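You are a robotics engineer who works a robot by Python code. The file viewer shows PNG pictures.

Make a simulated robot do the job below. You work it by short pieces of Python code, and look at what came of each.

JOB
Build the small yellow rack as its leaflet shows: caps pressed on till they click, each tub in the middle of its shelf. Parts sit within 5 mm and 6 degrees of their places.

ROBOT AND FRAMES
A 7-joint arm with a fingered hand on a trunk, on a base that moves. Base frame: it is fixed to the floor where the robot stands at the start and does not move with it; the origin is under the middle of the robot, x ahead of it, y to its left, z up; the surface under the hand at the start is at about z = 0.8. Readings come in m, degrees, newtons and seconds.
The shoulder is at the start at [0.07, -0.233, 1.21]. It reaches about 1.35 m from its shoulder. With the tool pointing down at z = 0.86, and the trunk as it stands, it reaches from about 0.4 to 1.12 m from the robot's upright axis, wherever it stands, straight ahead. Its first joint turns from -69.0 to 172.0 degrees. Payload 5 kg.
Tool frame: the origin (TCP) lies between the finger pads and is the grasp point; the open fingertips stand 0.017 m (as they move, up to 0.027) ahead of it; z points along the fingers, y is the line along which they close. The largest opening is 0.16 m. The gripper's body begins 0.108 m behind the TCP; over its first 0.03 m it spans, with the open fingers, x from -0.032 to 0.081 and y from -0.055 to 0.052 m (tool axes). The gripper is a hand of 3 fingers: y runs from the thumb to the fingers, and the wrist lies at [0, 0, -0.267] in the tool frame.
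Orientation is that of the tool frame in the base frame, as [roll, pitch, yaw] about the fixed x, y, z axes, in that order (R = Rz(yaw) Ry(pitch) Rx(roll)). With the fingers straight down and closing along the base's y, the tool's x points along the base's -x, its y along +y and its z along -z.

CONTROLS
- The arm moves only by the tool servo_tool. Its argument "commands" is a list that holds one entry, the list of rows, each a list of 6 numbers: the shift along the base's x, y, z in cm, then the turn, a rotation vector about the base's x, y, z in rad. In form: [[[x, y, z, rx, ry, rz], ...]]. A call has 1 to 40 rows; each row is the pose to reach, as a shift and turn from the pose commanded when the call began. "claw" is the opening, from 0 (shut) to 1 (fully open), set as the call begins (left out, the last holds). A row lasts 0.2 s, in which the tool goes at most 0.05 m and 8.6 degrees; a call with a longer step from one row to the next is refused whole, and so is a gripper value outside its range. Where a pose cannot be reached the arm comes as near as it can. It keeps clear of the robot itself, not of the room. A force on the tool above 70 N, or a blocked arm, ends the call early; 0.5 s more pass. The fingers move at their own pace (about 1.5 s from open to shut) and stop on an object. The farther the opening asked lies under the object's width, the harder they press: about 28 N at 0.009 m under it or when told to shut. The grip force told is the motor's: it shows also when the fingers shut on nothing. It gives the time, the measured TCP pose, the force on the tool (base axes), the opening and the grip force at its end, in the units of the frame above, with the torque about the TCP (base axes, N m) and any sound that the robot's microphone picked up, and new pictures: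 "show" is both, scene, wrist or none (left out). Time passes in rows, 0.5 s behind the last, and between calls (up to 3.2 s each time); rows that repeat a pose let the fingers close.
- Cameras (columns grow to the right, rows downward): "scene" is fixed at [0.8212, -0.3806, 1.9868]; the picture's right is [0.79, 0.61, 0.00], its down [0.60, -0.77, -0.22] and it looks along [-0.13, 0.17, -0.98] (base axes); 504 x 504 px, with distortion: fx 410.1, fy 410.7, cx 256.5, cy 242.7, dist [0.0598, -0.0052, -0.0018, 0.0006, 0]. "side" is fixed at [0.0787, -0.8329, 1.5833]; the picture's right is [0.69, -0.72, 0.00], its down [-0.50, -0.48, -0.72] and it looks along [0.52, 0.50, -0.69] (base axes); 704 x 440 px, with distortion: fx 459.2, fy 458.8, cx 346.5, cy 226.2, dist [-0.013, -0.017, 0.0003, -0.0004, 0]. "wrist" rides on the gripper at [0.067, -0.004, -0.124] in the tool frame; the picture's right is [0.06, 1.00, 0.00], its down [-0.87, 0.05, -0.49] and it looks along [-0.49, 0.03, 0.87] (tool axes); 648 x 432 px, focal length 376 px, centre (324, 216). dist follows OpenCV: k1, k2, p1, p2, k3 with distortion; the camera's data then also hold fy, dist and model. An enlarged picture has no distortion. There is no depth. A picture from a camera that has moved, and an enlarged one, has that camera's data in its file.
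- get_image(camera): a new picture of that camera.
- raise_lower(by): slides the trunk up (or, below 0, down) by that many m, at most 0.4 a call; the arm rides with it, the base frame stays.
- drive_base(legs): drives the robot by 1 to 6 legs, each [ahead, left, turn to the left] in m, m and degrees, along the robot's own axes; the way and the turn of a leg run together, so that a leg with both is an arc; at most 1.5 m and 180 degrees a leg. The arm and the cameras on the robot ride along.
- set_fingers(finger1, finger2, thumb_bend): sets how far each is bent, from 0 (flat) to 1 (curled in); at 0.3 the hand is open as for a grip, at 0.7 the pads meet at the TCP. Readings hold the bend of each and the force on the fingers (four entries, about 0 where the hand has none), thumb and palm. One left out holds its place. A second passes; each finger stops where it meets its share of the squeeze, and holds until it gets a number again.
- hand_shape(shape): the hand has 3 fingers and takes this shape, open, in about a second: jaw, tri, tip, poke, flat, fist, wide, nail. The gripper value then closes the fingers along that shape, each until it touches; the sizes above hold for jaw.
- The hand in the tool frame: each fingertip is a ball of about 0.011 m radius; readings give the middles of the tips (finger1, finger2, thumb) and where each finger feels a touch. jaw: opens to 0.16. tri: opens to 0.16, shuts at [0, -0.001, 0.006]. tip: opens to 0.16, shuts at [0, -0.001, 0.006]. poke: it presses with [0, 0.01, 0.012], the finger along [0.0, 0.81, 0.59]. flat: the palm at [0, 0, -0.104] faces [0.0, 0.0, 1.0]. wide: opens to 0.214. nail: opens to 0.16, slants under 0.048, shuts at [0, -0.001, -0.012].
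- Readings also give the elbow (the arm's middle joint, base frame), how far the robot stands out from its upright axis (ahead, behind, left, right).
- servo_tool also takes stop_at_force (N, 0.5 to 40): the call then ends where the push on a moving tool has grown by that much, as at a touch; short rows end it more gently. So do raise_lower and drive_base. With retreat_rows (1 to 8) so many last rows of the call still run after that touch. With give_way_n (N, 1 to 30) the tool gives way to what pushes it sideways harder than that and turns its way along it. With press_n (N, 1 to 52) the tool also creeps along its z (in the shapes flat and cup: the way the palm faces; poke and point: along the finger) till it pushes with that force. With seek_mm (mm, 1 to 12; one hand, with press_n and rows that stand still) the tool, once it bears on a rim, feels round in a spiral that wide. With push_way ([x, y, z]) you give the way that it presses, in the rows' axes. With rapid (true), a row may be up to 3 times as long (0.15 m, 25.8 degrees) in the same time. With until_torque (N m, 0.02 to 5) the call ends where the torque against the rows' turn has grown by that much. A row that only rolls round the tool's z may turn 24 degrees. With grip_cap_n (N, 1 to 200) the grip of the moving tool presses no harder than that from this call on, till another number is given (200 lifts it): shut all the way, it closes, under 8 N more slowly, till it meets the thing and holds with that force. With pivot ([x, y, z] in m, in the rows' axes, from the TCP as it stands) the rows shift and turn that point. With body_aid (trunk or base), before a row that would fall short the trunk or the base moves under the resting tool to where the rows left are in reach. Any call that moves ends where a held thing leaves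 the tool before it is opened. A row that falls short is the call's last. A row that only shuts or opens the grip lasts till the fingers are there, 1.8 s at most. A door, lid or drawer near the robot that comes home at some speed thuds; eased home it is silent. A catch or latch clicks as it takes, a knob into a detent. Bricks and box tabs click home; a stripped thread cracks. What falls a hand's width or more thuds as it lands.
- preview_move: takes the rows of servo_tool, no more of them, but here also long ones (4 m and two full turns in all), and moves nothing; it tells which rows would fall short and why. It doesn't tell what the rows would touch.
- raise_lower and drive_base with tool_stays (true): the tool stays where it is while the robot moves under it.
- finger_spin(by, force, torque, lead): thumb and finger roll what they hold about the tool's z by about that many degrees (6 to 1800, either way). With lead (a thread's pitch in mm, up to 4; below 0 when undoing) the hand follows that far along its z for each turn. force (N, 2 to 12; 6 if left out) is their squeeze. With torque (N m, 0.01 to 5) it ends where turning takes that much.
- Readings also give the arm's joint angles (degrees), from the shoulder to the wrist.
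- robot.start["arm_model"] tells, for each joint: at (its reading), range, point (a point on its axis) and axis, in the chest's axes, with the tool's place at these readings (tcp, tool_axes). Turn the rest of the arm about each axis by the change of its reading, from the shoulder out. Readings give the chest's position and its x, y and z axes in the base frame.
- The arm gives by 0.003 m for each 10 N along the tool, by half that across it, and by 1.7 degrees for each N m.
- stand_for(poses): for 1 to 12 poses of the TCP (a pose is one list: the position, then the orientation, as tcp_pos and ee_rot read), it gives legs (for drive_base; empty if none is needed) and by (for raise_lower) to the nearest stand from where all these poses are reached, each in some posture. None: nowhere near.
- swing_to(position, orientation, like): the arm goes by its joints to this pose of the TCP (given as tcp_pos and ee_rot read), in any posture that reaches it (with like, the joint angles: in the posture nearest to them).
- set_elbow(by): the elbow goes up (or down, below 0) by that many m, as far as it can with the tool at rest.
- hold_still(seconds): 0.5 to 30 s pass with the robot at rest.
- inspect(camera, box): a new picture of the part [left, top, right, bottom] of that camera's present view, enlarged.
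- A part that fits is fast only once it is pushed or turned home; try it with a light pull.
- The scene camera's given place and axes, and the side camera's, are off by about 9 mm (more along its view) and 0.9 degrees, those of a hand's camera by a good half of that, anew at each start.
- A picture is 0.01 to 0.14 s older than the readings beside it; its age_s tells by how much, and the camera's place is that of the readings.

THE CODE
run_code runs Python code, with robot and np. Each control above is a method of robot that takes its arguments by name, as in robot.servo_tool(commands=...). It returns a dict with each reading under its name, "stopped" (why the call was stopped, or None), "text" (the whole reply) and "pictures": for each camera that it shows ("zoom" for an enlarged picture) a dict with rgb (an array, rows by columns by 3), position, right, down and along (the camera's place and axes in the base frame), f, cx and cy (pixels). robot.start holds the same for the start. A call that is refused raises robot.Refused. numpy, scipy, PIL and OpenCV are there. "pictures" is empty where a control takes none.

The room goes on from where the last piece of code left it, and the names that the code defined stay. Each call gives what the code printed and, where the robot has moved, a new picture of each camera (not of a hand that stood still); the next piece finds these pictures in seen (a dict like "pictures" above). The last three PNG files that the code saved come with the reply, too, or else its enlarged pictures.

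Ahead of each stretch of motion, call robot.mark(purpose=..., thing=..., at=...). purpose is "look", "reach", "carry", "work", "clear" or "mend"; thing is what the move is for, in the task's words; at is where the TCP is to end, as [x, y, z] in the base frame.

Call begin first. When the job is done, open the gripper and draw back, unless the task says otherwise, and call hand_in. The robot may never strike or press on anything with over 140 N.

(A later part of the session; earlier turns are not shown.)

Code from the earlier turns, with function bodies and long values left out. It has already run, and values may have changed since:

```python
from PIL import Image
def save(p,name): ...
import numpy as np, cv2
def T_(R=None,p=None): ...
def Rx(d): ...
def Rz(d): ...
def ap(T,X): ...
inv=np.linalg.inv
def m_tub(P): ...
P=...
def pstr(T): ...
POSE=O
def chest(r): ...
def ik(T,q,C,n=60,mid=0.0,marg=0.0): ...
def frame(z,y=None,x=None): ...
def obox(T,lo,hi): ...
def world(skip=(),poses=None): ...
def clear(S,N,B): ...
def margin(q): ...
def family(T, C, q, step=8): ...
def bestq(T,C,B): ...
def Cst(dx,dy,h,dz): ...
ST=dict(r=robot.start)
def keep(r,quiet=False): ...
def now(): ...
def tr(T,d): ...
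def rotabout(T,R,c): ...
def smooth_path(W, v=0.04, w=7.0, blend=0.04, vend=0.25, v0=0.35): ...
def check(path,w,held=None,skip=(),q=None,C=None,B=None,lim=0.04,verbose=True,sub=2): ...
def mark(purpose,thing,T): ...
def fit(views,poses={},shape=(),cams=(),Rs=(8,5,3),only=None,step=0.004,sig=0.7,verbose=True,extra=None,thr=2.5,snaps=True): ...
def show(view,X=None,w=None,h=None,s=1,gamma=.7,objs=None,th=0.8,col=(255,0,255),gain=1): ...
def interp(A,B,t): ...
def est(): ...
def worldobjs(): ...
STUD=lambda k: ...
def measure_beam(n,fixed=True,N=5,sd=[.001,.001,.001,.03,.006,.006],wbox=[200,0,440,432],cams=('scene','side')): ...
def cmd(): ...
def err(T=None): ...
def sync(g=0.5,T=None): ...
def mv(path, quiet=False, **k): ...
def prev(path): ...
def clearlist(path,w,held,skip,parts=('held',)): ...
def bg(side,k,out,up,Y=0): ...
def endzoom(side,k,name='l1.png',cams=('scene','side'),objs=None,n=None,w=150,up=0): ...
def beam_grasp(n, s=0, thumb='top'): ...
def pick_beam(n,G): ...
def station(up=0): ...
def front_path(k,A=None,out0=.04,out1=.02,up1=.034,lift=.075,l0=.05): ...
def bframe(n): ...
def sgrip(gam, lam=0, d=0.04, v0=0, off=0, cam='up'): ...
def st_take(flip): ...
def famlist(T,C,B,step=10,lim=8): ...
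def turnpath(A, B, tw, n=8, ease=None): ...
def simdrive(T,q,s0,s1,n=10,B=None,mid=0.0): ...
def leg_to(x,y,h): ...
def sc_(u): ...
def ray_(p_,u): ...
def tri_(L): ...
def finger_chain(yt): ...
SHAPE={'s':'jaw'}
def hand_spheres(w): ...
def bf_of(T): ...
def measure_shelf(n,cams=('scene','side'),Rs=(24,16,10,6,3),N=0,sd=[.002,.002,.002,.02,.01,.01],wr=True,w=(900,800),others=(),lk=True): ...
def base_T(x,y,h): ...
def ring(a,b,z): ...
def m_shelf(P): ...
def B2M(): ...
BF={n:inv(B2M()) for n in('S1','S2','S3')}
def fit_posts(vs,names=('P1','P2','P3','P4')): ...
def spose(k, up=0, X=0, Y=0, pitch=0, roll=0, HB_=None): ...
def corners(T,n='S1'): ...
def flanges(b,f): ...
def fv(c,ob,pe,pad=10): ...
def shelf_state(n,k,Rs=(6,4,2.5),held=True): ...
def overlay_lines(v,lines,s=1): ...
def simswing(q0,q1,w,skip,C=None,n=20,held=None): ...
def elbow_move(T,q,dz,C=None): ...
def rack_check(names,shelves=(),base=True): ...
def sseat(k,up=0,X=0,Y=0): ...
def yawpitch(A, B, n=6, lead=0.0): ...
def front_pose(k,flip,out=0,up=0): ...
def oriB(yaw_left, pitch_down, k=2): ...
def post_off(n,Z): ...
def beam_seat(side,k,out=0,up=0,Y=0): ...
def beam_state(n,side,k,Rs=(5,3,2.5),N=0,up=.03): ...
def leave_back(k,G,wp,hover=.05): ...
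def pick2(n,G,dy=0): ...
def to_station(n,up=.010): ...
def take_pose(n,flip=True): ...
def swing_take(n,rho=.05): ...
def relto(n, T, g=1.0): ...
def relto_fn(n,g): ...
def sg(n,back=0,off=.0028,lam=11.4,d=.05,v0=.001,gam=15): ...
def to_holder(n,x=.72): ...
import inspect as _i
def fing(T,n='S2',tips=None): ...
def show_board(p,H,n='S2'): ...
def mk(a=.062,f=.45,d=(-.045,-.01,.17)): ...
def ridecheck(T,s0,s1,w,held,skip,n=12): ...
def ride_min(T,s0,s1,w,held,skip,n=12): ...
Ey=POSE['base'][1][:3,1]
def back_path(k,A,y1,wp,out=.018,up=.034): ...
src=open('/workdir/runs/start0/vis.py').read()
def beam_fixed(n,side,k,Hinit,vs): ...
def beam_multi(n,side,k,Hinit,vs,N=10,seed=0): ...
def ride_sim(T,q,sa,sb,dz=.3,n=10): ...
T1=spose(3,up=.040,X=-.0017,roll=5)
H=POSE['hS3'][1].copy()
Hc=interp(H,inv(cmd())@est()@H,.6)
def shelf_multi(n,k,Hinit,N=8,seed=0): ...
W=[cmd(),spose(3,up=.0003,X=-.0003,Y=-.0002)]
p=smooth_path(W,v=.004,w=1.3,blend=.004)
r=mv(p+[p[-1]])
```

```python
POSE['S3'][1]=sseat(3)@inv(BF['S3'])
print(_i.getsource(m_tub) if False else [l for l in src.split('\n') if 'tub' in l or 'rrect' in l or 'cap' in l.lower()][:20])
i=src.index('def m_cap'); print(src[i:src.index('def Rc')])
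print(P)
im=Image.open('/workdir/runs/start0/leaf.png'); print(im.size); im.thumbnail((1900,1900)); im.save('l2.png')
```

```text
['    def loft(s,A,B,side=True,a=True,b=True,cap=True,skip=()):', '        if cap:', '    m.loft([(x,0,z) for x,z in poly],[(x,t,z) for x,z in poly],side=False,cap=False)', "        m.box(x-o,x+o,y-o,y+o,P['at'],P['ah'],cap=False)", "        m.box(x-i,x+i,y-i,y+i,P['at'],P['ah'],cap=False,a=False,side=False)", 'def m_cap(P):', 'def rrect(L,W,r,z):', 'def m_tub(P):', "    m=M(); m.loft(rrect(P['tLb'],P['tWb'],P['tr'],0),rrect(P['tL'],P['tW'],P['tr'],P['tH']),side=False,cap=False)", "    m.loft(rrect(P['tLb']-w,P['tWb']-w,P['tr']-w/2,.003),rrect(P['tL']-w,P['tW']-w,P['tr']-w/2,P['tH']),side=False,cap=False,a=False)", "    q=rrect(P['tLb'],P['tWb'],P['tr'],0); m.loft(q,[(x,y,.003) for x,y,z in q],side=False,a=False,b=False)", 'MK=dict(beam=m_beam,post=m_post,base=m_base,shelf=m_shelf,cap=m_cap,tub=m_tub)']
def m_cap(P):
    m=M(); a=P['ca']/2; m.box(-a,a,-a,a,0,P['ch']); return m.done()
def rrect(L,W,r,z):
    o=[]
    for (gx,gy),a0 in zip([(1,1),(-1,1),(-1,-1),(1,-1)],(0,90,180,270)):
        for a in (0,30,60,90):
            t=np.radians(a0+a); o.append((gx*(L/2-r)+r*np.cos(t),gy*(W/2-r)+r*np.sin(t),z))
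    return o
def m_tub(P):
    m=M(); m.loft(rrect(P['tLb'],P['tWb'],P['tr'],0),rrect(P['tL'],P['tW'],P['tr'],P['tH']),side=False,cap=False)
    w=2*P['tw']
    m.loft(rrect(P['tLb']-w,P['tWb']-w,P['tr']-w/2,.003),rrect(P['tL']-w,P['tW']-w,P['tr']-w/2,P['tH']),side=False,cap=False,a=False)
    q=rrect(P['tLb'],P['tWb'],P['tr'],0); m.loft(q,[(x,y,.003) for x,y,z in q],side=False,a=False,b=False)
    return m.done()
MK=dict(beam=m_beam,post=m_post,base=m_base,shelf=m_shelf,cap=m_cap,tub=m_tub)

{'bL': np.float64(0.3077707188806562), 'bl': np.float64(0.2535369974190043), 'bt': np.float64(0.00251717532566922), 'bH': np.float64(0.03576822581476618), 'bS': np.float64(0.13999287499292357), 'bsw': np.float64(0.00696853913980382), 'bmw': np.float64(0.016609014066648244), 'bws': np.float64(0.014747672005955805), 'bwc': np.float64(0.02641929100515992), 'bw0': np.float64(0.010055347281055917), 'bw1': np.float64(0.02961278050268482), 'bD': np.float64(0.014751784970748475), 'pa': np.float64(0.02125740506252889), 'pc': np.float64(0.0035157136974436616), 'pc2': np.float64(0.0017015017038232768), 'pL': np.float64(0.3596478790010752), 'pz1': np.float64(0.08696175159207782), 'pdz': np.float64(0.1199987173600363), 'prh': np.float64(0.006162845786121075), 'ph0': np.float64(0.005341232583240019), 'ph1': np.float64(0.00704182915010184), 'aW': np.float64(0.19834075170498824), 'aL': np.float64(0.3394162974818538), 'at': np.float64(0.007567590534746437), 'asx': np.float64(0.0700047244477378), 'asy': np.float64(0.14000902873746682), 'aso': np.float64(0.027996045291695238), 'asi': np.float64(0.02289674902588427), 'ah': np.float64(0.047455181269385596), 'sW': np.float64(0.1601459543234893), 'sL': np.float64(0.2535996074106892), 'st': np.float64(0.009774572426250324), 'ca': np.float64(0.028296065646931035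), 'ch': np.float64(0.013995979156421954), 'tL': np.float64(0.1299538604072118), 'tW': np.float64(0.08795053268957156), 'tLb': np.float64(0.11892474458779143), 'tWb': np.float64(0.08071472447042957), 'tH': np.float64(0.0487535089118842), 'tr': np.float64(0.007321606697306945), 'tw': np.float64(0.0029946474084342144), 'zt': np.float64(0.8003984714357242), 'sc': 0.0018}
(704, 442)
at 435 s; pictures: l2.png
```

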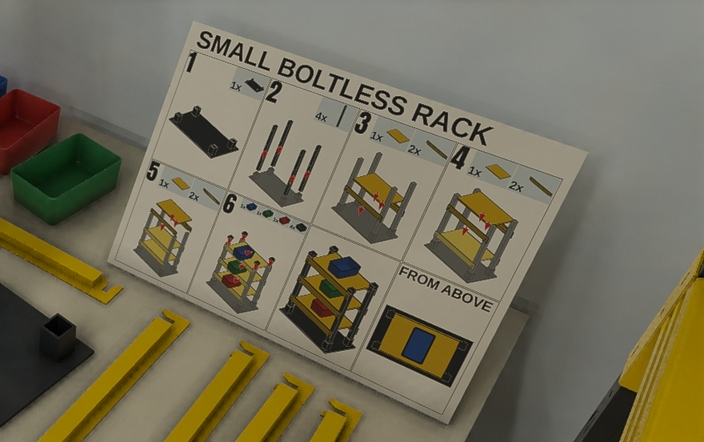

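```python
TUBS=['blue','red','green']; ob=[a for a in worldobjs()]
pe=np.vstack([ap(POSE[n][1],[[x,y,z] for x in(-.07,.07) for y in(-.05,.05) for z in(0,.05)]) for n in TUBS])
vt=[fv('scene',ob,pe)]; old={n:POSE[n][1].copy() for n in TUBS}
fit(vt,{n:'plane' for n in TUBS},only=TUBS,Rs=(10,6,4,2.5))
for n in TUBS: print(n,pstr(POSE[n][1]),pstr(inv(old[n])@POSE[n][1]))
save(show(vt[0],pe.mean(0),900,900,1.1,gamma=.6),'l1.png')
def tgrip(Tt,e,pitch,mx=.040,mz=.028,zt=.016,roll=0,my=0):
    c,s=np.cos(np.radians(pitch)),np.sin(np.radians(pitch)); R=frame([-e*c,0,-s],x=[e*s,0,-c])@Rz(roll)
    return Tt@T_(R,np.array([e*mx,my,mz])-R@np.array([0,-.0005,zt]))
def tseat(k,X=0,up=0,Y=0,yaw=0): return POSE['base'][1]@T_(Rz(yaw),[X,Y,.1121+.12*(k-1)+up])
KP={'pR':tgrip(POSE['red'][1],-1,70),'pG':tgrip(POSE['green'][1],-1,76),
    'fIn1':tgrip(tseat(1,-.165,.006),-1,70),'fSet1':tgrip(tseat(1,-.058),-1,70),'fPush1':tgrip(tseat(1),-1,45,.076),'fSet2':tgrip(tseat(2,-.062),-1,76),'fPush2':tgrip(tseat(2),-1,45,.076),
    'bIn1':tgrip(tseat(1,.165,.006),1,70),'bSet1':tgrip(tseat(1,.058),1,70),'bPre1':tgrip(tseat(1,.07),1,55,.076),'bPush1':tgrip(tseat(1),1,45,.076),'bSet2':tgrip(tseat(2,.062),1,76),'bPush2':tgrip(tseat(2),1,45,.076)}
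Bw=world(()); Bw['bluetop']=obox(tseat(3),[-.065,-.044,0],[.065,.044,.049])
import time; t0=time.time(); print(list(KP))
for st in((-.2,0,10,.3),(-.14,0,20,.3),(-.08,0,20,.3),(-.02,0,20,.3),(-.08,0,40,.3),(.02,0,45,.3),(-.14,0,0,.3),(-.14,0,35,.3)):
    C=Cst(*st); row=[]
    for k,T in KP.items():
        sc,q,m,c=bestq(T,C,Bw); row.append('  --  ' if q is None else '%2d/%3d'%(m,min(c,.2)*1000))
    print(st,' '.join(row),int(time.time()-t0))
```

```text
fit  sc:292/0.34
blue [0.8556 0.0305 0.8004] [0.   0.   5.71] [ 0.0002 -0.0007  0.    ] [ 0.    0.   -0.53]
red [ 0.855  -0.0737  0.8004] [0.   0.   6.29] [ 0.0001 -0.0001  0.    ] [0.   0.   0.01]
green [ 0.8286 -0.2012  0.8004] [ 0.    0.   -4.15] [ 0.0001 -0.0001  0.    ] [0.   0.   0.03]
['pR', 'pG', 'fIn1', 'fSet1', 'fPush1', 'fSet2', 'fPush2', 'bIn1', 'bSet1', 'bPre1', 'bPush1', 'bSet2', 'bPush2']
(-0.2, 0, 10, 0.3)  5/ 20 24/  1  4/158 16/ 69 12/ 40 11/150  3/156  7/ 92 15/ 80   --     --   14/148   --   2
(-0.14, 0, 20, 0.3) 16/ 24  8/ 21   --    6/ 63  5/156  0/148   --   14/ 90 15/ 85  6/ 73  2/ 99 10/151   --   4
(-0.08, 0, 20, 0.3) 24/ 30 15/ 34   --    1/ 58  1/113   --     --   15/ 88 15/ 88  8/ 71  7/ 98 11/153  2/103 5
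(-0.02, 0, 20, 0.3) 34/ 36 20/ 42   --     --     --     --     --   16/ 84 16/ 90 11/ 70  8/ 96 11/154  3/103 6
(-0.08, 0, 40, 0.3) 40/ 33 14/ 39   --     --    0/ 96   --     --   14/ 96 28/ 87  7/ 63  4/ 87 28/152 20/115 8
(0.02, 0, 45, 0.3) 29/ 41 25/ 46   --     --     --     --     --   31/ 84 25/ 93 29/ 72 21/ 96 15/156 29/109 9
(-0.14, 0, 0, 0.3)  5/  8 22/  6  2/154 14/ 67 10/128  8/150  1/162 11/ 93 15/ 82   --     --   15/147   --   12
(-0.14, 0, 35, 0.3) 21/ 27 10/ 27   --    3/ 63  3/167   --     --   12/ 85 13/ 89  6/ 67  3/ 92 28/149  8/126 14
at 435 s; pictures: l1.png
```

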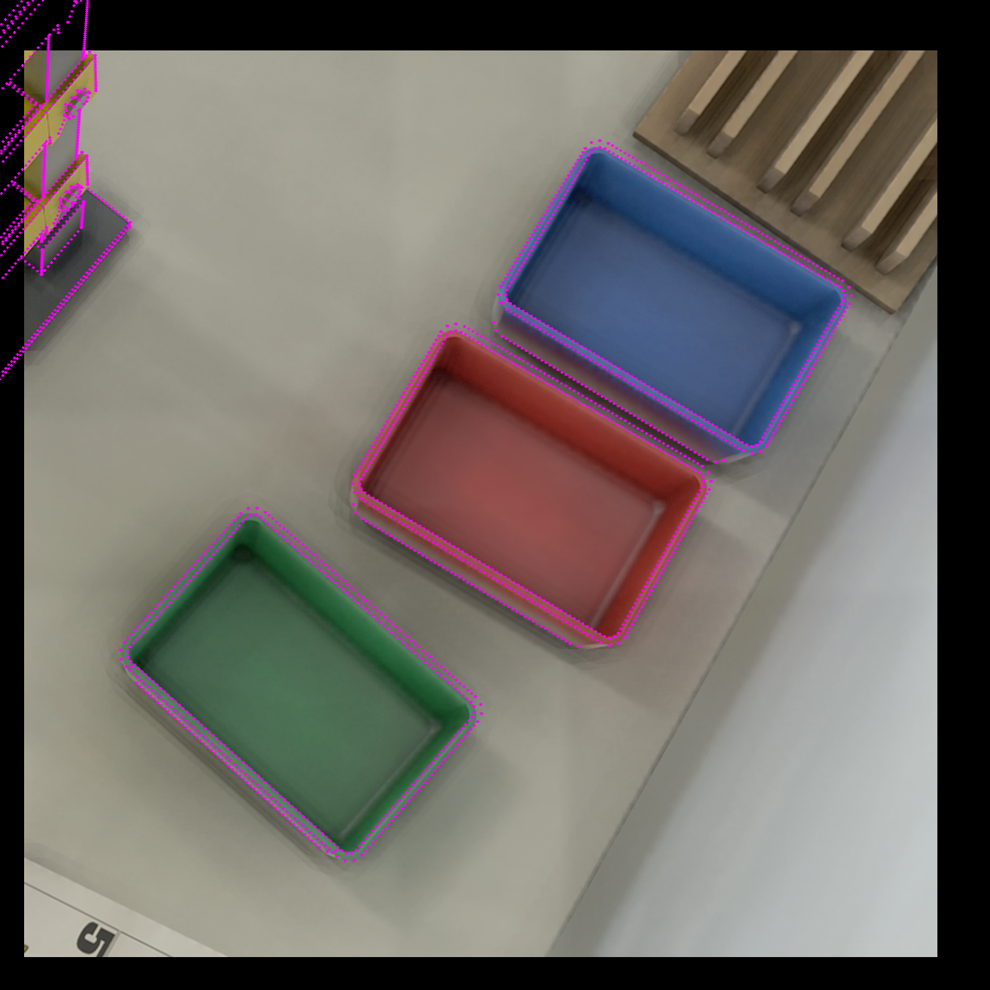

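```python
P.update(tL=.124,tW=.082,tLb=.117,tWb=.077,tw=.002,tr=.007)
f=fit(vt,{n:'plane' for n in TUBS},shape=('tL','tW','tw'),only=TUBS,Rs=(4,3,2.5)); print({k:round(P[k],4) for k in('tL','tW','tLb','tWb','tw','tH')})
for n in TUBS: print(n,pstr(POSE[n][1]))
save(show(vt[0],pe.mean(0),900,900,1.1,gamma=.6,th=.5),'l1.png')
SHAPE['s']='jaw'
def tend(Tt,sx,mz=.028,zt=.0115):
    R=frame([0,0,-1],x=[0,sx,0]); return Tt@T_(R,np.array([0,0,mz])-R@np.array([0,-.0005,zt]))
A=cmd(); w1=tr(A,-.09*Ey+[0,0,.008])
for sx_ in(1,-1):
    Gb=tend(POSE['blue'][1],sx_); Hv=tr(Gb,[-.01,0,.075])
    W=[A,w1]+[T_(interp(w1,Hv,t)[:3,:3],X) for t,X in((.12,[.58,-.44,1.24]),(.45,[.72,-.33,1.22]),(.85,[.82,-.08,1.06]))]+[Hv]
    p=smooth_path(W,v=.045,w=7.5,blend=.03); qs=check(p[2:],.06,lim=.05); print([x.round().astype(int).tolist() for x in qs[::4]])
    Tp=tend(tseat(3),sx_)
    W=[Hv,Gb,tr(Gb,[0,0,.06]),T_(Gb[:3,:3],[.80,-.03,1.15]),T_(Tp[:3,:3],[.68,-.15,1.25]),tr(Tp,[0,0,.04]),Tp]
    p=smooth_path(W,v=.045,w=7.5,blend=.01); qs=check(p,.134,q=qs[-1],skip=('blue',),lim=.05); print([x.round().astype(int).tolist() for x in qs[::4]])
```

```text
fit  sc:245/0.40
{'tL': np.float64(0.1254), 'tW': np.float64(0.0821), 'tLb': 0.117, 'tWb': 0.077, 'tw': np.float64(0.0026), 'tH': np.float64(0.0488)}
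blue [0.8551 0.0305 0.8004] [0.   0.   5.76]
red [ 0.8546 -0.0737  0.8004] [0.   0.   6.37]
green [ 0.8278 -0.2012  0.8004] [ 0.    0.   -4.22]
rows 21 ikbad [] margin 1 q7 84.0 145.0 qend [ 69.  37. -84.  80. -81. -15. 145.] {'fore': '50mm sidecam@2', 'wrist': '40mm back@20', 'elbow': '34mm sidecam@2', 'finger': '10mm P3@5', 'tip': '11mm P3@5', 'flange': '70mm back@20'}
[[53, 103, -122, 106, 62, 59, 84], [41, 117, -91, 118, 26, 41, 87], [33, 108, -59, 124, -13, 11, 102], [39, 73, -39, 118, -69, -15, 123], [65, 50, -70, 98, -83, -19, 142], [69, 37, -84, 80, -81, -15, 145]]
rows 20 ikbad [14, 15, 16, 17, 18, 19] margin 0 q7 142.0 172.0 qend [ 130.   78. -128.  141.  -84.    7.  172.] {'finger': '12mm back@2', 'tip': '13mm back@2', 'fore': '62mm back@2', 'wrist': '32mm back@2', 'palm': '46mm back@2', 'flange': '60mm back@2'}
[[69, 37, -86, 78, -78, -15, 144], [75, 40, -89, 84, -81, -11, 149], [95, 46, -100, 100, -83, 2, 158], [113, 58, -111, 119, -83, 10, 170], [133, 73, -127, 137, -84, 12, 172]]
rows 22 ikbad [18, 19, 20, 21] margin 0 q7 -11.0 83.0 qend [-66. 147.  25. 102. -27.   7. -11.] {'fore': '76mm sidecam@2', 'wrist': '58mm back@18', 'elbow': '60mm sidecam@2', 'finger': '33mm P3@4', 'tip': '20mm P3@4', 'flange': '70mm back@19'}
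[[53, 102, -122, 105, 62, 61, 83], [30, 108, -77, 104, 25, 71, 56], [-15, 111, -21, 100, -10, 66, 20], [-45, 130, 2, 101, -10, 48, 8], [-61, 146, 18, 97, -24, 29, -3], [-66, 147, 25, 102, -27, 9, -10]]
rows 20 ikbad [0, 1, 2, 3, 4, 5, 6] margin 0 q7 -13.0 -4.0 qend [-25. 118.  15. 142. -63.   6.  -4.] {'finger': '13mm back@2', 'tip': '14mm back@2', 'wrist': '51mm back@2', 'palm': '47mm back@2', 'flange': '61mm back@2'}
[[-66, 147, 23, 103, -24, 6, -12], [-66, 147, 28, 101, -32, 9, -12], [-60, 145, 37, 103, -52, 17, -12], [-43, 134, 33, 121, -59, 17, -6], [-26, 121, 22, 139, -65, 13, -4]]
at 435 s; pictures: l1.png
```

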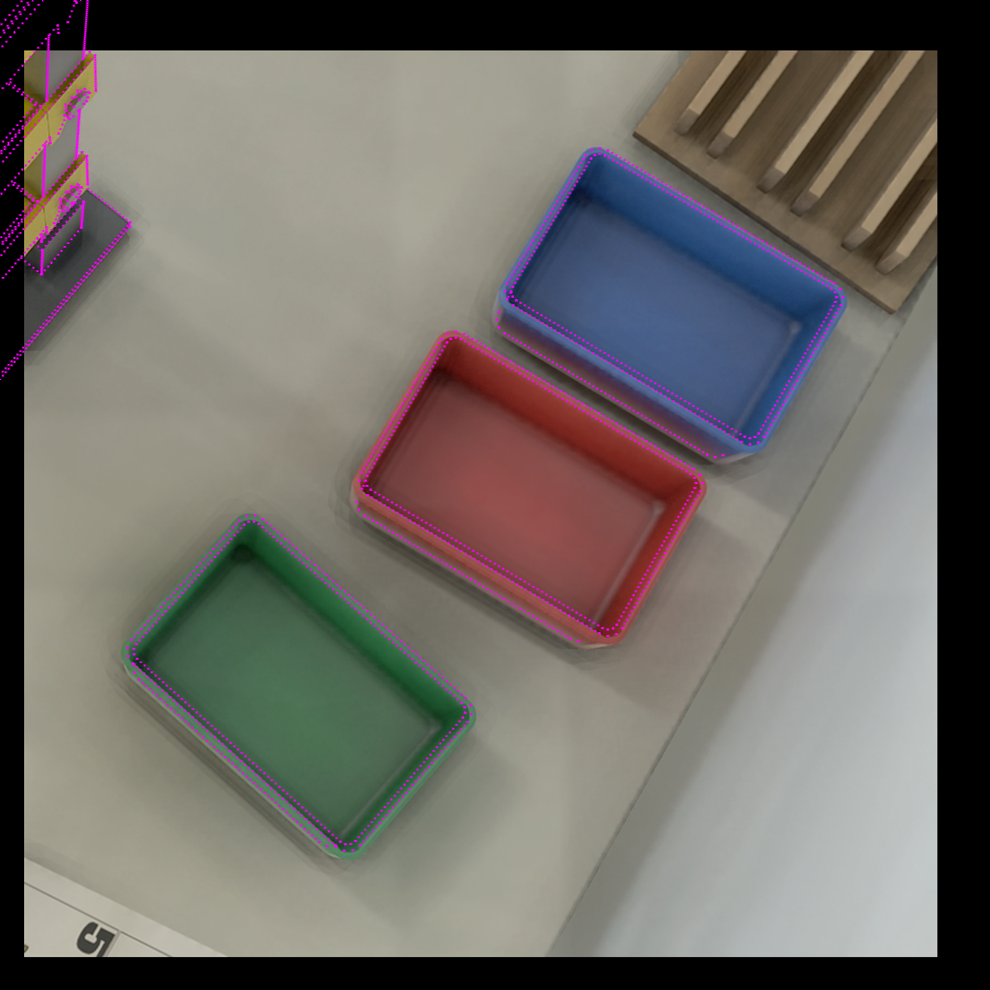

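```python
def vpose(X,yaw): return T_(frame([0,0,-1],x=[np.cos(np.radians(yaw)),np.sin(np.radians(yaw)),0]),X)
KP={'bl':Gb,'blTop':tr(Tp,[0,0,.03])}
for c in('C1','C2','C3','C4'): KP[c]=vpose(POSE[c][1][:3,3]+[0,0,.014],180)
for n in('P1','P2','P3','P4'): KP[n]=vpose(ap(POSE[n][1],[0,0,.385]),180)
def bestany(T,C,B):
    best=(-9,None,0,0)
    for a in(0,120,240):
        o=bestq(T@T_(Rz(a)),C,B)
        if o[0]>best[0]: best=o
        if best[0]>.6: break
    return best
Bw=world(())
print(list(KP)); t0=time.time()
for st in((-.2,0,10,.33),(-.2,0,25,.33),(-.16,0,15,.33),(-.16,0,30,.33),(-.12,0,20,.33),(-.12,0,35,.33),(-.08,0,20,.33),(-.16,.04,20,.33),(-.16,0,30,.2),(-.28,0,15,.3)):
    C=Cst(*st); row=[]
    for k,T in KP.items():
        sc,q,m,c=bestany(T,C,Bw); row.append('  --  ' if q is None else '%2d/%3d'%(m,min(c,.2)*1000))
    print(st,' '.join(row),int(time.time()-t0))
```

```text
['bl', 'blTop', 'C1', 'C2', 'C3', 'C4', 'P1', 'P2', 'P3', 'P4']
(-0.2, 0, 10, 0.33) 11/ 41 15/200 22/ 94 19/ 90 13/ 86   --    9/106 17/200 13/198 18/200 2
(-0.2, 0, 25, 0.33) 24/ 59 23/200 25/ 93 26/ 89 26/ 77   --   18/155 13/200 28/200 14/200 3
(-0.16, 0, 15, 0.33) 23/ 58 10/200 22/ 93 24/ 89 21/ 77   --   16/159 15/200  9/166 16/200 5
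(-0.16, 0, 30, 0.33) 24/ 59 16/200 25/ 90 27/ 89 27/ 79 23/ 79 12/130  8/200 26/200 10/200 6
(-0.12, 0, 20, 0.33) 25/ 58  7/188 22/ 90 24/ 89 25/ 80 13/ 78 10/128  7/200 27/200 15/200 7
(-0.12, 0, 35, 0.33) 26/ 55  9/200 25/ 86 27/ 88 28/ 80 25/ 74  7/102  0/200 23/200  6/200 9
(-0.08, 0, 20, 0.33) 26/ 55  5/172 22/ 87 24/ 89 25/ 80 15/ 71  5/100  2/200 22/183 15/200 10
(-0.16, 0.04, 20, 0.33) 23/ 60 14/200 24/ 92 25/ 89 26/ 79 15/ 73 17/172 12/200 25/200 14/200 11
(-0.16, 0, 30, 0.2) 22/ 58 16/200 24/ 89 24/ 88 23/ 79 20/ 83 12/135  5/200 20/200  5/200 13
(-0.28, 0, 15, 0.3)   --   10/200 23/ 93 23/ 84 15/122   --    6/104 17/200  9/200 16/200 14
at 435 s; pictures: none, as the robot has not moved
```

```python
sK=(-.17,.02,26); s0=ST['r']['robot x, y, heading']; CK=Cst(*sK,.3)
def cgrip(Tc,yaw0=180,h=.0118,zt=.0085):
    a=np.degrees(np.arctan2(Tc[1,0],Tc[0,0])); a+=90*np.round((yaw0-a)/90)
    T=vpose([0,0,0],a); T[:3,3]=Tc[:3,3]+[0,0,h]-T[:3,:3]@np.array([0,-.0005,zt]); return T
A=cmd(); w1=tr(A,-.095*Ey+[0,0,.008])
Up=rotabout(tr(A,-.105*Ey+[0.01,0,.15]),Rx(-18),A[:3,3]-.105*Ey+[0,0,.15])
p=smooth_path([A,w1,Up],v=.035,w=6,blend=.02); qs=check(p[1:],.06,lim=.05); clearlist(p,.06,None,(),('tip','finger','cam','palm'))
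Hs_=None; HS,HN=hand_spheres(.06); Bw=world(())
D,c=ride_sim(Up,qs[-1],s0,sK); print(c,pstr(D@Up))
for c_ in('C1','C2','C3','C4'):
    Gc=cgrip(POSE[c_][1]); Hv=tr(Gc,[0,0,.06]); U2=D@Up
    W=[U2,T_(interp(U2,Hv,.6)[:3,:3],[.50,-.10,1.27]),T_(Hv[:3,:3],[(.5+Hv[0,3])/2,.16,1.10]),Hv]
    p=smooth_path(W,v=.045,w=7.5,blend=.05); print(c_); qq=check(p,.06,q=qs[-1],C=CK,lim=.05); print([x.round().astype(int).tolist() for x in qq[::4]])
```

```text
rows 8 ikbad [] margin 18 q7 72.0 83.0 qend [ 36. 122. -92. 118.  35.  57.  72.] {'fore': '70mm sidecam@4', 'elbow': '54mm sidecam@4', 'finger': '25mm S3@0', 'tip': '10mm S3@0'}
0:tip/S3 7  1:tip/S3 10  2:tip/S3 22  3:tip/S3 36  4:tip/S3 33  5:tip/S3 45  6:tip/P3 60  7:tip/P3 73  8:tip/P3 81
{} [ 0.4357 -0.3493  1.2789] [103.28   1.48 171.49]
C1
rows 21 ikbad [13, 14, 15, 16, 17, 18, 19, 20] margin 0 q7 66.0 111.0 qend [-66. 147.  34. 125. -28.  -7. 105.] {'finger': '37mm P2@9', 'tip': '33mm P2@8'}
[[33, 123, -87, 119, 31, 54, 70], [14, 126, -46, 132, -3, 27, 71], [-24, 130, 6, 135, -27, 9, 92], [-57, 147, 39, 127, -46, 4, 110], [-66, 147, 39, 123, -37, -2, 107], [-66, 147, 34, 125, -28, -7, 105]]
C2
rows 21 ikbad [13, 14, 15, 16, 17, 18, 19, 20] margin 0 q7 64.0 94.0 qend [-66. 147.  36. 117. -32.  -4.  90.] {'finger': '43mm P2@9', 'tip': '38mm P2@8'}
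[[33, 123, -87, 119, 31, 55, 70], [13, 126, -46, 131, -3, 30, 66], [-25, 130, 6, 132, -26, 12, 82], [-57, 147, 38, 120, -45, 8, 94], [-66, 147, 38, 115, -36, 2, 90], [-66, 147, 36, 117, -32, -4, 90]]
C3
rows 22 ikbad [14, 15, 16, 17, 18, 19, 20, 21] margin 0 q7 69.0 118.0 qend [-66. 147.  28. 107. -17.   6. 110.] {'finger': '40mm P2@9', 'tip': '37mm P2@8', 'wrist': '80mm left@21'}
[[33, 123, -88, 120, 31, 54, 71], [16, 126, -49, 134, -2, 24, 77], [-24, 128, 6, 133, -28, 8, 102], [-54, 146, 33, 118, -41, 9, 118], [-66, 147, 39, 110, -39, 6, 115], [-66, 147, 32, 109, -25, 2, 114]]
C4
rows 24 ikbad [14, 15, 16, 17, 18, 19, 20, 21, 22, 23] margin 0 q7 71.0 133.0 qend [-66. 147.  37. 100. -31.   3. 132.] {'finger': '27mm left@23', 'tip': '34mm left@23', 'palm': '40mm left@23', 'cam': '17mm left@23', 'flange': '47mm left@23', 'wrist': '37mm left@23'}
[[33, 123, -88, 120, 31, 53, 72], [19, 126, -54, 135, 0, 21, 84], [-21, 126, 5, 133, -29, 5, 116], [-51, 145, 28, 114, -38, 11, 133], [-66, 147, 40, 100, -42, 12, 132], [-66, 147, 30, 97, -19, 11, 129]]
at 435 s; pictures: none, as the robot has not moved
```

```python
p=smooth_path([A,w1],v=.03); qs=check(p,.06,lim=.0,verbose=False); qw=qs[-1]
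Up2=rotabout(tr(A,-.105*Ey+[0.03,0,.13]),Rx(-10),A[:3,3]-.105*Ey+[0,0,.13])
Up3=T_(Rz(10)@Up2[:3,:3],[.68,-.25,1.27])
for nm_,Wp in(('w1',[A,w1]),('up3',[A,w1,Up2,Up3])):
  qs=check(smooth_path(Wp,v=.04,blend=.02)[1:],.06,lim=.03); U2=Wp[-1]
  for sK in((-.17,.02,26),(-.19,.03,22)):
    CK=Cst(*sK,.3); print('==',nm_,sK); q,e=simdrive(U2,qs[-1],(*s0,.3),(*sK,.3),B=Bw,n=4)
    for c_ in('C1','C4'):
        Gc=cgrip(POSE[c_][1]); Hv=tr(Gc,[0,0,.06])
        W=[U2]+([Up2] if nm_=='w1' else [])+[T_(interp(U2,Hv,.3)[:3,:3],[.62,-.10,1.27]),T_(interp(U2,Hv,.8)[:3,:3],[(.62+Hv[0,3])/2,.17,1.10]),Hv]
        p=smooth_path(W,v=.045,w=7.5,blend=.05); print(c_); qq=check(p,.06,q=q,C=CK,lim=.05); print([x.round().astype(int).tolist() for x in qq[::4]])
```

```text
rows 4 ikbad [] margin 13 q7 77.0 87.0 qend [  48.   99. -122.  103.   70.   59.   87.] {'elbow': '72mm unit@1', 'finger': '24mm S3@0', 'tip': '10mm S3@0'}
== w1 (-0.17, 0.02, 26)
[  51.   97. -124.   97.   77.   58.   95.] [ 0.26 -0.72  1.52] {'fore': (115, 'unit'), 'wrist': (129, 'unit'), 'elbow': (99, 'unit')}
[  53.   96. -126.   93.   81.   56.  101.] [ 0.25 -0.71  1.51] {'fore': (121, 'unit'), 'wrist': (126, 'unit'), 'elbow': (117, 'unit')}
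[  65.   95. -136.   88.   84.   56.  106.] [ 0.23 -0.69  1.49] {'fore': (123, 'unit'), 'wrist': (125, 'unit'), 'elbow': (132, 'sidecam')}
[  79.   95. -147.   84.   84.   55.  110.] [ 0.21 -0.68  1.48] {'fore': (126, 'unit'), 'wrist': (127, 'unit'), 'elbow': (130, 'sidecam')}
C1
rows 26 ikbad [] margin 1 q7 71.0 106.0 qend [  73.   24. -100.  102.  -76.  -19.  104.] {'fore': '58mm sidecam@2', 'elbow': '42mm sidecam@2', 'finger': '23mm P4@12', 'tip': '24mm P4@12'}
[[77, 99, -139, 87, 75, 60, 106], [48, 110, -92, 104, 32, 56, 83], [40, 106, -69, 115, 5, 37, 74], [41, 89, -49, 123, -33, 14, 71], [57, 60, -55, 123, -74, -10, 85], [69, 41, -81, 115, -81, -19, 98], [72, 26, -98, 103, -77, -20, 103]]
C4
rows 27 ikbad [] margin 4 q7 81.0 106.0 qend [  77.   -5. -121.   14.  -68.   25.   94.] {'fore': '35mm left@26', 'wrist': '10mm left@26', 'elbow': '42mm sidecam@2', 'finger': '21mm P4@12', 'tip': '24mm P4@12', 'palm': '40mm left@26', 'cam': '17mm left@26', 'flange': '47mm left@26'}
[[77, 99, -139, 87, 75, 60, 106], [49, 111, -93, 105, 32, 53, 85], [42, 107, -72, 119, 7, 30, 82], [45, 87, -53, 121, -32, 5, 88], [63, 57, -59, 106, -73, -13, 102], [73, 35, -77, 80, -78, -14, 104], [75, 11, -90, 38, -75, -7, 93]]
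== w1 (-0.19, 0.03, 22)
[  52.   97. -123.   97.   75.   58.   95.] [ 0.25 -0.72  1.51] {'fore': (115, 'unit'), 'wrist': (129, 'unit'), 'elbow': (99, 'unit')}
[  54.   94. -123.   92.   79.   57.  101.] [ 0.23 -0.71  1.5 ] {'fore': (123, 'unit'), 'wrist': (128, 'unit'), 'elbow': (116, 'sidecam')}
[  55.   91. -123.   86.   83.   56.  108.] [ 0.21 -0.69  1.48] {'fore': (124, 'unit'), 'wrist': (126, 'unit'), 'elbow': (124, 'sidecam')}
[  7.  89. -72.  80.  84.  56. 113.] [ 0.19 -0.67  1.46] {'fore': (128, 'unit'), 'wrist': (127, 'unit'), 'elbow': (132, 'sidecam')}
C1
rows 26 ikbad [19, 20, 21, 22, 23, 24, 25] margin 0 q7 78.0 112.0 qend [-66. 147.  29. 121. -17.  -1.  95.] {'finger': '23mm P4@12', 'tip': '24mm P4@12'}
[[8, 91, -72, 82, 82, 56, 112], [7, 107, -61, 99, 52, 52, 94], [-4, 108, -33, 111, 20, 37, 81], [-33, 115, 5, 119, -2, 18, 80], [-51, 141, 22, 121, -13, 3, 96], [-66, 147, 39, 119, -30, -3, 101], [-66, 147, 34, 123, -25, -5, 100]]
C4
rows 27 ikbad [18, 19, 20, 21, 22, 23, 24, 25, 26] margin 0 q7 88.0 129.0 qend [-66. 147.  31.  98. -15.   8. 126.] {'wrist': '37mm left@26', 'finger': '21mm P4@12', 'tip': '24mm P4@12', 'palm': '40mm left@26', 'cam': '17mm left@26', 'flange': '47mm left@26'}
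[[8, 91, -72, 82, 82, 56, 112], [7, 108, -62, 100, 52, 50, 96], [-1, 109, -38, 115, 22, 30, 88], [-38, 113, 12, 118, -4, 9, 97], [-57, 142, 27, 106, -17, 6, 122], [-66, 147, 37, 98, -26, 8, 126], [-66, 147, 31, 98, -15, 8, 126]]
rows 12 ikbad [] margin 16 q7 74.0 85.0 qend [ 39. 101. -75. 114.  19.  52.  74.] {'fore': '62mm sidecam@4', 'elbow': '46mm sidecam@4', 'finger': '28mm S3@0', 'tip': '11mm S3@0'}
== up3 (-0.17, 0.02, 26)
[ 40. 100. -75. 108.  21.  55.  78.] [ 0.27 -0.72  1.56] {'fore': (120, 'unit'), 'elbow': (104, 'unit'), 'wrist': (142, 'P3')}
[ 41.  99. -75. 104.  22.  56.  80.] [ 0.26 -0.7   1.55] {'fore': (137, 'unit'), 'elbow': (121, 'unit'), 'wrist': (141, 'P3')}
[ 42.  97. -75.  99.  23.  58.  83.] [ 0.25 -0.69  1.54] {'elbow': (132, 'sidecam'), 'fore': (148, 'sidecam'), 'wrist': (139, 'P3')}
[ 43.  96. -75.  94.  25.  60.  85.] [ 0.23 -0.67  1.53] {'elbow': (137, 'sidecam'), 'wrist': (136, 'P3')}
C1
rows 19 ikbad [] margin 1 q7 66.0 104.0 qend [  73.   24. -101.  102.  -76.  -19.  104.] {'finger': '24mm P4@5', 'tip': '25mm P4@5'}
[[42, 97, -71, 98, 15, 57, 79], [41, 92, -48, 117, -35, 27, 66], [53, 67, -49, 122, -71, -2, 77], [70, 45, -77, 116, -82, -15, 95], [73, 29, -96, 106, -77, -19, 102]]
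C4
rows 20 ikbad [] margin 2 q7 77.0 104.0 qend [  77.   -5. -121.   14.  -68.   25.   94.] {'fore': '35mm left@19', 'wrist': '10mm left@19', 'finger': '23mm P4@5', 'tip': '25mm P4@5', 'palm': '40mm left@19', 'cam': '17mm left@19', 'flange': '47mm left@19'}
[[42, 98, -72, 99, 16, 56, 81], [42, 93, -50, 119, -30, 20, 81], [57, 63, -51, 110, -71, -7, 94], [72, 40, -73, 86, -80, -14, 103], [75, 18, -87, 51, -76, -9, 96]]
== up3 (-0.19, 0.03, 22)
[ 40.  99. -73. 107.  19.  55.  77.] [ 0.26 -0.72  1.55] {'fore': (120, 'unit'), 'elbow': (104, 'unit'), 'wrist': (143, 'P3')}
[ 41.  96. -72. 102.  17.  57.  78.] [ 0.24 -0.7   1.53] {'fore': (137, 'sidecam'), 'elbow': (121, 'sidecam'), 'wrist': (141, 'P3')}
[ 42.  93. -70.  96.  15.  60.  79.] [ 0.22 -0.69  1.51] {'elbow': (123, 'sidecam'), 'fore': (139, 'sidecam'), 'wrist': (139, 'P3')}
[ 44.  90. -68.  91.  11.  63.  79.] [ 0.21 -0.67  1.49] {'elbow': (134, 'sidecam'), 'wrist': (138, 'P3')}
C1
rows 19 ikbad [] margin 4 q7 62.0 100.0 qend [  75.   21. -103.   99.  -74.  -17.  100.] {'finger': '24mm P4@5', 'tip': '25mm P4@5'}
[[45, 90, -66, 94, 1, 59, 73], [55, 84, -56, 112, -43, 27, 63], [65, 63, -62, 118, -68, 0, 74], [75, 41, -82, 112, -78, -12, 91], [75, 25, -99, 102, -75, -17, 99]]
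C4
rows 20 ikbad [19] margin 0 q7 72.0 109.0 qend [  77.  -11. -147.   13.  -54.   47.  109.] {'fore': '32mm left@19', 'finger': '23mm P4@5', 'tip': '25mm P4@5', 'palm': '40mm left@19', 'cam': '17mm left@19', 'flange': '47mm left@19', 'wrist': '9mm left@19'}
[[45, 91, -67, 95, 3, 58, 75], [53, 85, -56, 114, -38, 20, 78], [66, 59, -62, 105, -68, -4, 91], [77, 35, -79, 81, -77, -10, 100], [78, 11, -92, 42, -74, -4, 92]]
at 435 s; pictures: none, as the robot has not moved
```

```python
Cn=chest(ST['r']); Bw=world(())
G4c=[cgrip(POSE['C4'][1],y) for y in(140,230)]
for Gc in G4c:
    print(pstr(Gc)); famlist(tr(Gc,[0,0,.0]),Cn,Bw,step=12,lim=12)
    HS,HN=hand_spheres(.042); print(clear(np.c_[ap(Gc,HS[:,:3]),HS[:,3]],HN,world(('C4',))))
```

```text
[0.7906 0.3787 0.8207] [180.     0.   139.31]
   [  81   -4 -128   49  -55   15  122] elb [0.62 0.05 1.4 ] m 19 wrist (30, 'left')
   [  76   -2 -113   46  -65    5  112] elb [0.61 0.03 1.36] m 19 wrist (33, 'left')
   [ 70  -1 -97  42 -71  -8 104] elb [0.61 0.02 1.32] m 12 wrist (40, 'left')
   [ 42 -10 -12  47 -62 -90  49] elb [0.46 0.04 1.13] m 12 upper (30, 'B4h2')
   --
{'finger': (np.float64(0.024872474255927823), 'table'), 'tip': (np.float64(0.002141172316869621), 'table'), 'palm': (np.float64(0.04022399398835577), 'left'), 'cam': (np.float64(0.017475422695340765), 'left'), 'flange': (np.float64(0.04663976269501473), 'left'), 'wrist': (np.float64(0.036639762695014726), 'left')}
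[0.7899 0.3787 0.8207] [-180.      0.   -130.69]
   [  81   -4 -128   50  -55   16   33] elb [0.62 0.05 1.4 ] m 18 wrist (30, 'left')
   [  76   -2 -113   46  -64    5   23] elb [0.61 0.03 1.36] m 19 wrist (33, 'left')
   [ 71  -1 -97  42 -71  -8  14] elb [0.61 0.02 1.32] m 12 wrist (40, 'left')
   [ 42 -10 -12  47 -63 -90 -40] elb [0.46 0.04 1.13] m 12 upper (30, 'B4h2')
   --
   [ 44  -9 -15  43 -70 -86 -32] elb [0.48 0.03 1.14] m 13 upper (25, 'P2')
   [ 40 -11 -11  49 -56 -92 -48] elb [0.45 0.04 1.11] m 12 upper (35, 'B4h2')
   --
{'finger': (np.float64(0.024872474255927823), 'table'), 'tip': (np.float64(0.002141172316869621), 'table'), 'palm': (np.float64(0.03910922729250346), 'left'), 'cam': (np.float64(0.105816530493156), 'left'), 'flange': (np.float64(0.04661701235428299), 'left'), 'wrist': (np.float64(0.03661701235428299), 'left')}
at 435 s; pictures: none, as the robot has not moved
```

```python
Gc=G4c[1]; qc=np.array([78,-3,-120,48,-60,10,28.])
for nm_,U in(('Up',Up),('Up+',tr(Up,[.08,0,.0]))):
    qs=check(smooth_path([A,w1,U],v=.035,w=6,blend=.02)[1:],.06,lim=.02); qa=qs[-1]
    for d in([-.02,-.04,.10],[-.05,-.10,.25],[-.06,-.15,.38]):
        Te=tr(Gc,d); qe,e=ik(Te,qc+[10,10,0,20,0,0,0],Cn,n=40,mid=.03); fam=family(Te,Cn,qe,4); qe=max(fam,key=lambda x:margin(x)-1000*(x[1]>60)-1000*(x[2]>-60)); print(nm_,d,qa.round(),qe.round(),int(margin(qe)))
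        simswing(qa,qe,.06,(),C=Cn)
```

```text
rows 8 ikbad [] margin 18 q7 72.0 83.0 qend [ 36. 122. -92. 118.  35.  57.  72.] {'fore': '70mm sidecam@4', 'elbow': '54mm sidecam@4', 'tip': '10mm S3@0'}
Up [-0.02, -0.04, 0.1] [ 36. 122. -92. 118.  35.  57.  72.] [  89.    5. -123.   69.  -59.   11.   38.] 24
dev 0.201 zmin 0.832 mid [ 0.7  -0.04  0.88] {'fore': '-20mm P3s2@0.45', 'wrist': '-3mm B3h2@0.4', 'elbow': '68mm sidecam@0.05', 'upper': '112mm sidecam@0.05', 'finger': '-20mm P3@0.2', 'tip': '-17mm P3@0.15', 'cam': '-23mm S2@0.35', 'palm': '-16mm P3@0.25', 'flange': '-8mm P3@0.3'}
Up [-0.05, -0.1, 0.25] [ 36. 122. -92. 118.  35.  57.  72.] [ 104.   12. -123.   88.  -60.   14.   47.] 23
dev 0.154 zmin 0.98 mid [ 0.67 -0.    1.  ] {'fore': '-13mm P3@0.45', 'wrist': '-19mm B3h2@0.4', 'elbow': '63mm sidecam@0.1', 'upper': '108mm sidecam@0.1', 'finger': '-17mm P3@0.2', 'tip': '-10mm B3l@0.25', 'palm': '-36mm B3h2@0.25', 'cam': '-6mm P4@0.55', 'flange': '-26mm B3h2@0.3'}
Up [-0.06, -0.15, 0.38] [ 36. 122. -92. 118.  35.  57.  72.] [ 117.   17. -125.   98.  -60.   22.   49.] 21
dev 0.146 zmin 1.081 mid [0.66 0.01 1.08] {'fore': '26mm P3@0.4', 'wrist': '-15mm P3@0.35', 'elbow': '58mm sidecam@0.1', 'upper': '104mm sidecam@0.1', 'finger': '-14mm P3@0.2', 'tip': '-7mm B3@0.3', 'palm': '-38mm P3s2@0.25', 'cam': '-25mm B3l@0.45', 'flange': '-25mm B3@0.3'}
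rows 9 ikbad [] margin 18 q7 76.0 84.0 qend [ 39. 116. -86. 112.  30.  56.  76.] {'fore': '75mm sidecam@5', 'elbow': '59mm sidecam@5', 'tip': '10mm S3@0'}
Up+ [-0.02, -0.04, 0.1] [ 39. 116. -86. 112.  30.  56.  76.] [  89.    5. -123.   69.  -59.   11.   38.] 24
dev 0.173 zmin 0.85 mid [ 0.75 -0.01  0.9 ] {'fore': '0mm P3@0.45', 'wrist': '31mm B3h2@0.35', 'elbow': '73mm sidecam@0.05', 'upper': '114mm sidecam@0.05', 'finger': '10mm blue@0.65', 'tip': '7mm table@0.7', 'palm': '33mm B3h2@0.2', 'cam': '-12mm P3@0.25', 'flange': '38mm B3h2@0.25'}
Up+ [-0.05, -0.1, 0.25] [ 39. 116. -86. 112.  30.  56.  76.] [ 104.   12. -123.   88.  -60.   14.   47.] 23
dev 0.131 zmin 0.999 mid [0.72 0.03 1.02] {'fore': '14mm P3@0.4', 'wrist': '19mm P3@0.35', 'elbow': '69mm sidecam@0.05', 'upper': '112mm sidecam@0.05', 'finger': '15mm P3s2@0.1', 'tip': '18mm P3s2@0.1', 'palm': '13mm P3s2@0.2', 'cam': '-24mm S3@0.25', 'flange': '19mm P3s2@0.25'}
Up+ [-0.06, -0.15, 0.38] [ 39. 116. -86. 112.  30.  56.  76.] [ 117.   17. -125.   98.  -60.   22.   49.] 21
dev 0.125 zmin 1.104 mid [0.7  0.04 1.1 ] {'fore': '47mm P3@0.4', 'wrist': '33mm P3@0.3', 'elbow': '67mm sidecam@0.05', 'upper': '110mm sidecam@0.05', 'finger': '14mm P3@0.1', 'tip': '20mm P3@0.1', 'palm': '13mm P3s2@0.2', 'cam': '-4mm B3@0.3', 'flange': '23mm P3@0.25'}
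at 435 s; pictures: none, as the robot has not moved
```

```python
Hv=tr(Gc,[-.004,-.004,.06]); U0=tr(A,-.11*Ey+[.03,0,.125])
def simq(p,q,C,mid):
    qs=[]
    for T in p: q,e=ik(T,q,C,n=15,mid=mid); qs.append(q)
    return np.array(qs)
for wp in ([(0,[.70,-.33,1.26]),(.05,[.76,-.08,1.22]),(.45,[.76,.15,1.12]),(.9,[.77,.31,.98])],
           [(0,[.72,-.35,1.25]),(.0,[.79,-.12,1.17]),(.35,[.77,.12,1.09]),(.9,[.77,.31,.97])]):
    W=[A,w1,U0]+[T_(interp(U0,Hv,t)[:3,:3],X) for t,X in wp]+[Hv]
    p=smooth_path(W,v=.047,w=8,blend=.035,v0=.3); qs=check(p[1:],.06,lim=.05); print([x.round().astype(int).tolist() for x in qs[::3]])
    for mid in(0,.1,.3): print(mid,simq(p,np.array(ST['r']['joint angles']),Cn,mid)[-1].round())
    prev(p)
```

```text
rows 29 ikbad [] margin 16 q7 26.0 91.0 qend [  80.    2. -110.   54.  -68.    4.   26.] {'fore': '51mm P3@13', 'elbow': '47mm sidecam@3', 'finger': '20mm P3@5', 'tip': '13mm S3@0', 'palm': '43mm left@28', 'cam': '39mm P4@15', 'flange': '46mm P3@10', 'wrist': '23mm P3@12'}
[[51, 100, -122, 107, 62, 57, 79], [52, 109, -113, 109, 59, 61, 91], [51, 103, -99, 108, 47, 53, 89], [50, 95, -90, 111, 32, 43, 79], [51, 84, -85, 112, 20, 33, 72], [61, 73, -83, 111, -10, 24, 57], [71, 57, -85, 106, -35, 12, 48], [79, 40, -92, 96, -53, 5, 42], [84, 20, -102, 80, -65, 2, 37], [81, 4, -109, 58, -67, 3, 28]]
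0 [  83.    0. -118.   56.  -63.    9.   30.]
0.1 [  79.    2. -109.   54.  -69.    2.   25.]
0.3 [  79.    2. -108.   53.  -69.    2.   25.]
preview: every row is in reach
rows 30 ikbad [] margin 17 q7 27.0 91.0 qend [  81.    1. -113.   54.  -66.    5.   27.] {'fore': '8mm P3@14', 'elbow': '47mm sidecam@3', 'finger': '21mm P3@5', 'tip': '13mm S3@0', 'palm': '43mm left@29', 'cam': '20mm P3@10', 'flange': '49mm P3s2@11', 'wrist': '-3mm P3@13'}
[[51, 100, -122, 107, 62, 57, 80], [52, 109, -113, 109, 59, 61, 91], [52, 102, -101, 105, 49, 55, 91], [51, 92, -94, 105, 39, 46, 84], [51, 81, -91, 104, 32, 37, 77], [60, 73, -90, 106, 4, 29, 59], [69, 60, -92, 104, -20, 17, 49], [78, 46, -96, 98, -40, 9, 44], [84, 28, -102, 86, -57, 4, 40], [83, 8, -110, 65, -65, 4, 32]]
0 [  86.   -1. -126.   57.  -57.   15.   35.]
0.1 [  79.    2. -109.   54.  -69.    2.   25.]
0.3 [  79.    2. -108.   53.  -69.    2.   25.]
preview: every row is in reach
at 435 s; pictures: scene, wrist, side
```

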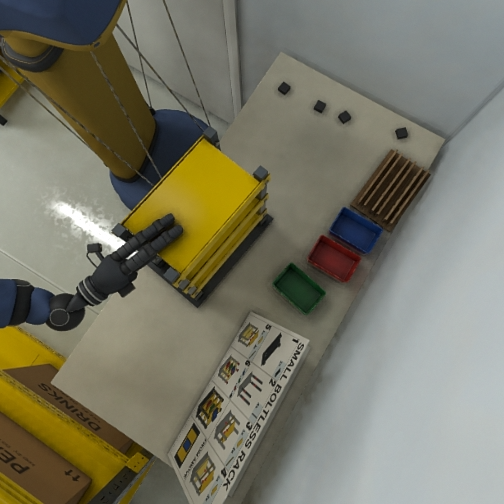

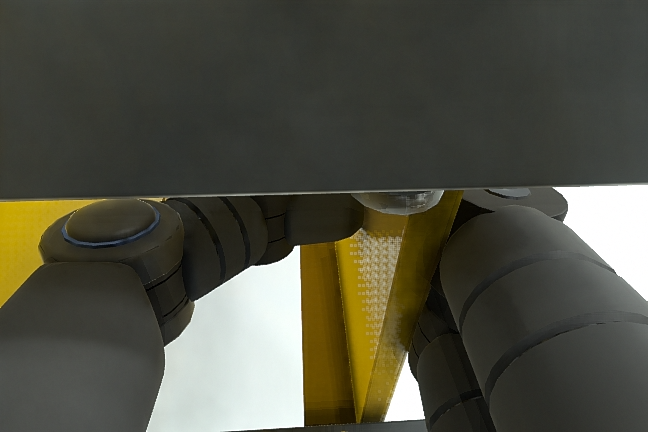

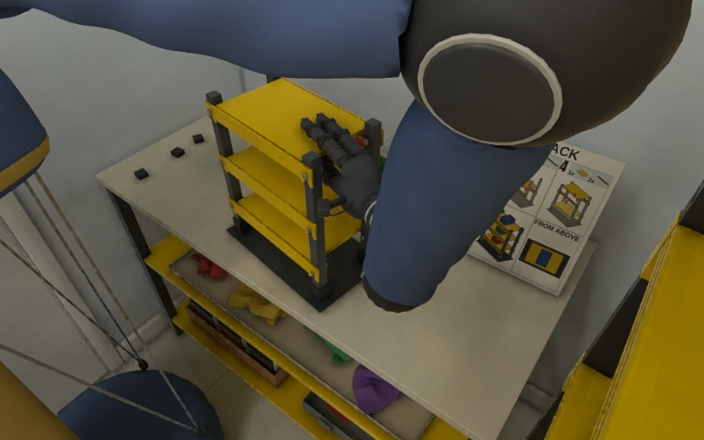

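```python
U0=tr(A,-.115*Ey+[.015,0,.135])
wp=[(0,[.70,-.34,1.285]),(.07,[.765,-.08,1.245]),(.5,[.76,.15,1.13])]
mark('clear','shelf for level 3',w1)
r=keep(robot.set_fingers(finger1=.53,finger2=.53,thumb_bend=.66),True); print(r['bend'],r['fingertips'],r['finger forces'],r['wrist_force'],r.get('sound'),r.get('touch'))
if max(r['finger forces'])<.6:
    p0=smooth_path([cmd(),tr(cmd(),-.045*Ey+[0,0,.005])],v=.02,v0=.3,vend=.9)
    p=p0+smooth_path([p0[-1],tr(A,-.10*Ey+[0,0,.01]),U0]+[T_(interp(U0,Hv,t)[:3,:3],X) for t,X in wp],v=.047,w=8,blend=.03,v0=.5)
    qs=check(p,.06,lim=.05)
    mark('reach','cap',Gc)
    if prev(p): r=mv(p); print(r['elbow'])
```

```text
[0.46, 0.46, 0.65] [[0.0148, 0.0544, 0.015], [-0.0156, 0.0556, 0.0148], [-0.0002, -0.0201, 0.0047]] [0.1, 0.0, 0.0, 0.1, 0.0, 0.0] [-1.0, -1.1, 0.7] None None
rows 25 ikbad [] margin 14 q7 46.0 92.0 qend [ 71.  55. -80. 106. -44.  11.  46.] {'fore': '64mm sidecam@7', 'elbow': '48mm sidecam@7', 'finger': '16mm P1@0', 'tip': '7mm S3@0', 'palm': '33mm P1@0', 'cam': '26mm B4h1@0', 'flange': '71mm P3@15', 'wrist': '55mm P3@16'}
preview: every row is in reach
t 442.2 stop None | tcp [0.7614, 0.1512, 1.1303] err [1.4 1.2 0.3] [0.11 0.07 0.05] F [-0.3, -0.6, -0.3] M [-0.03, 0.03, 0.0] w 0.0519 g 0.1 q [78, 56, -90, 107, -38, 12, 49] {}
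[0.5978, -0.4993, 1.4408]
at 442 s; pictures: scene, wrist, side
```

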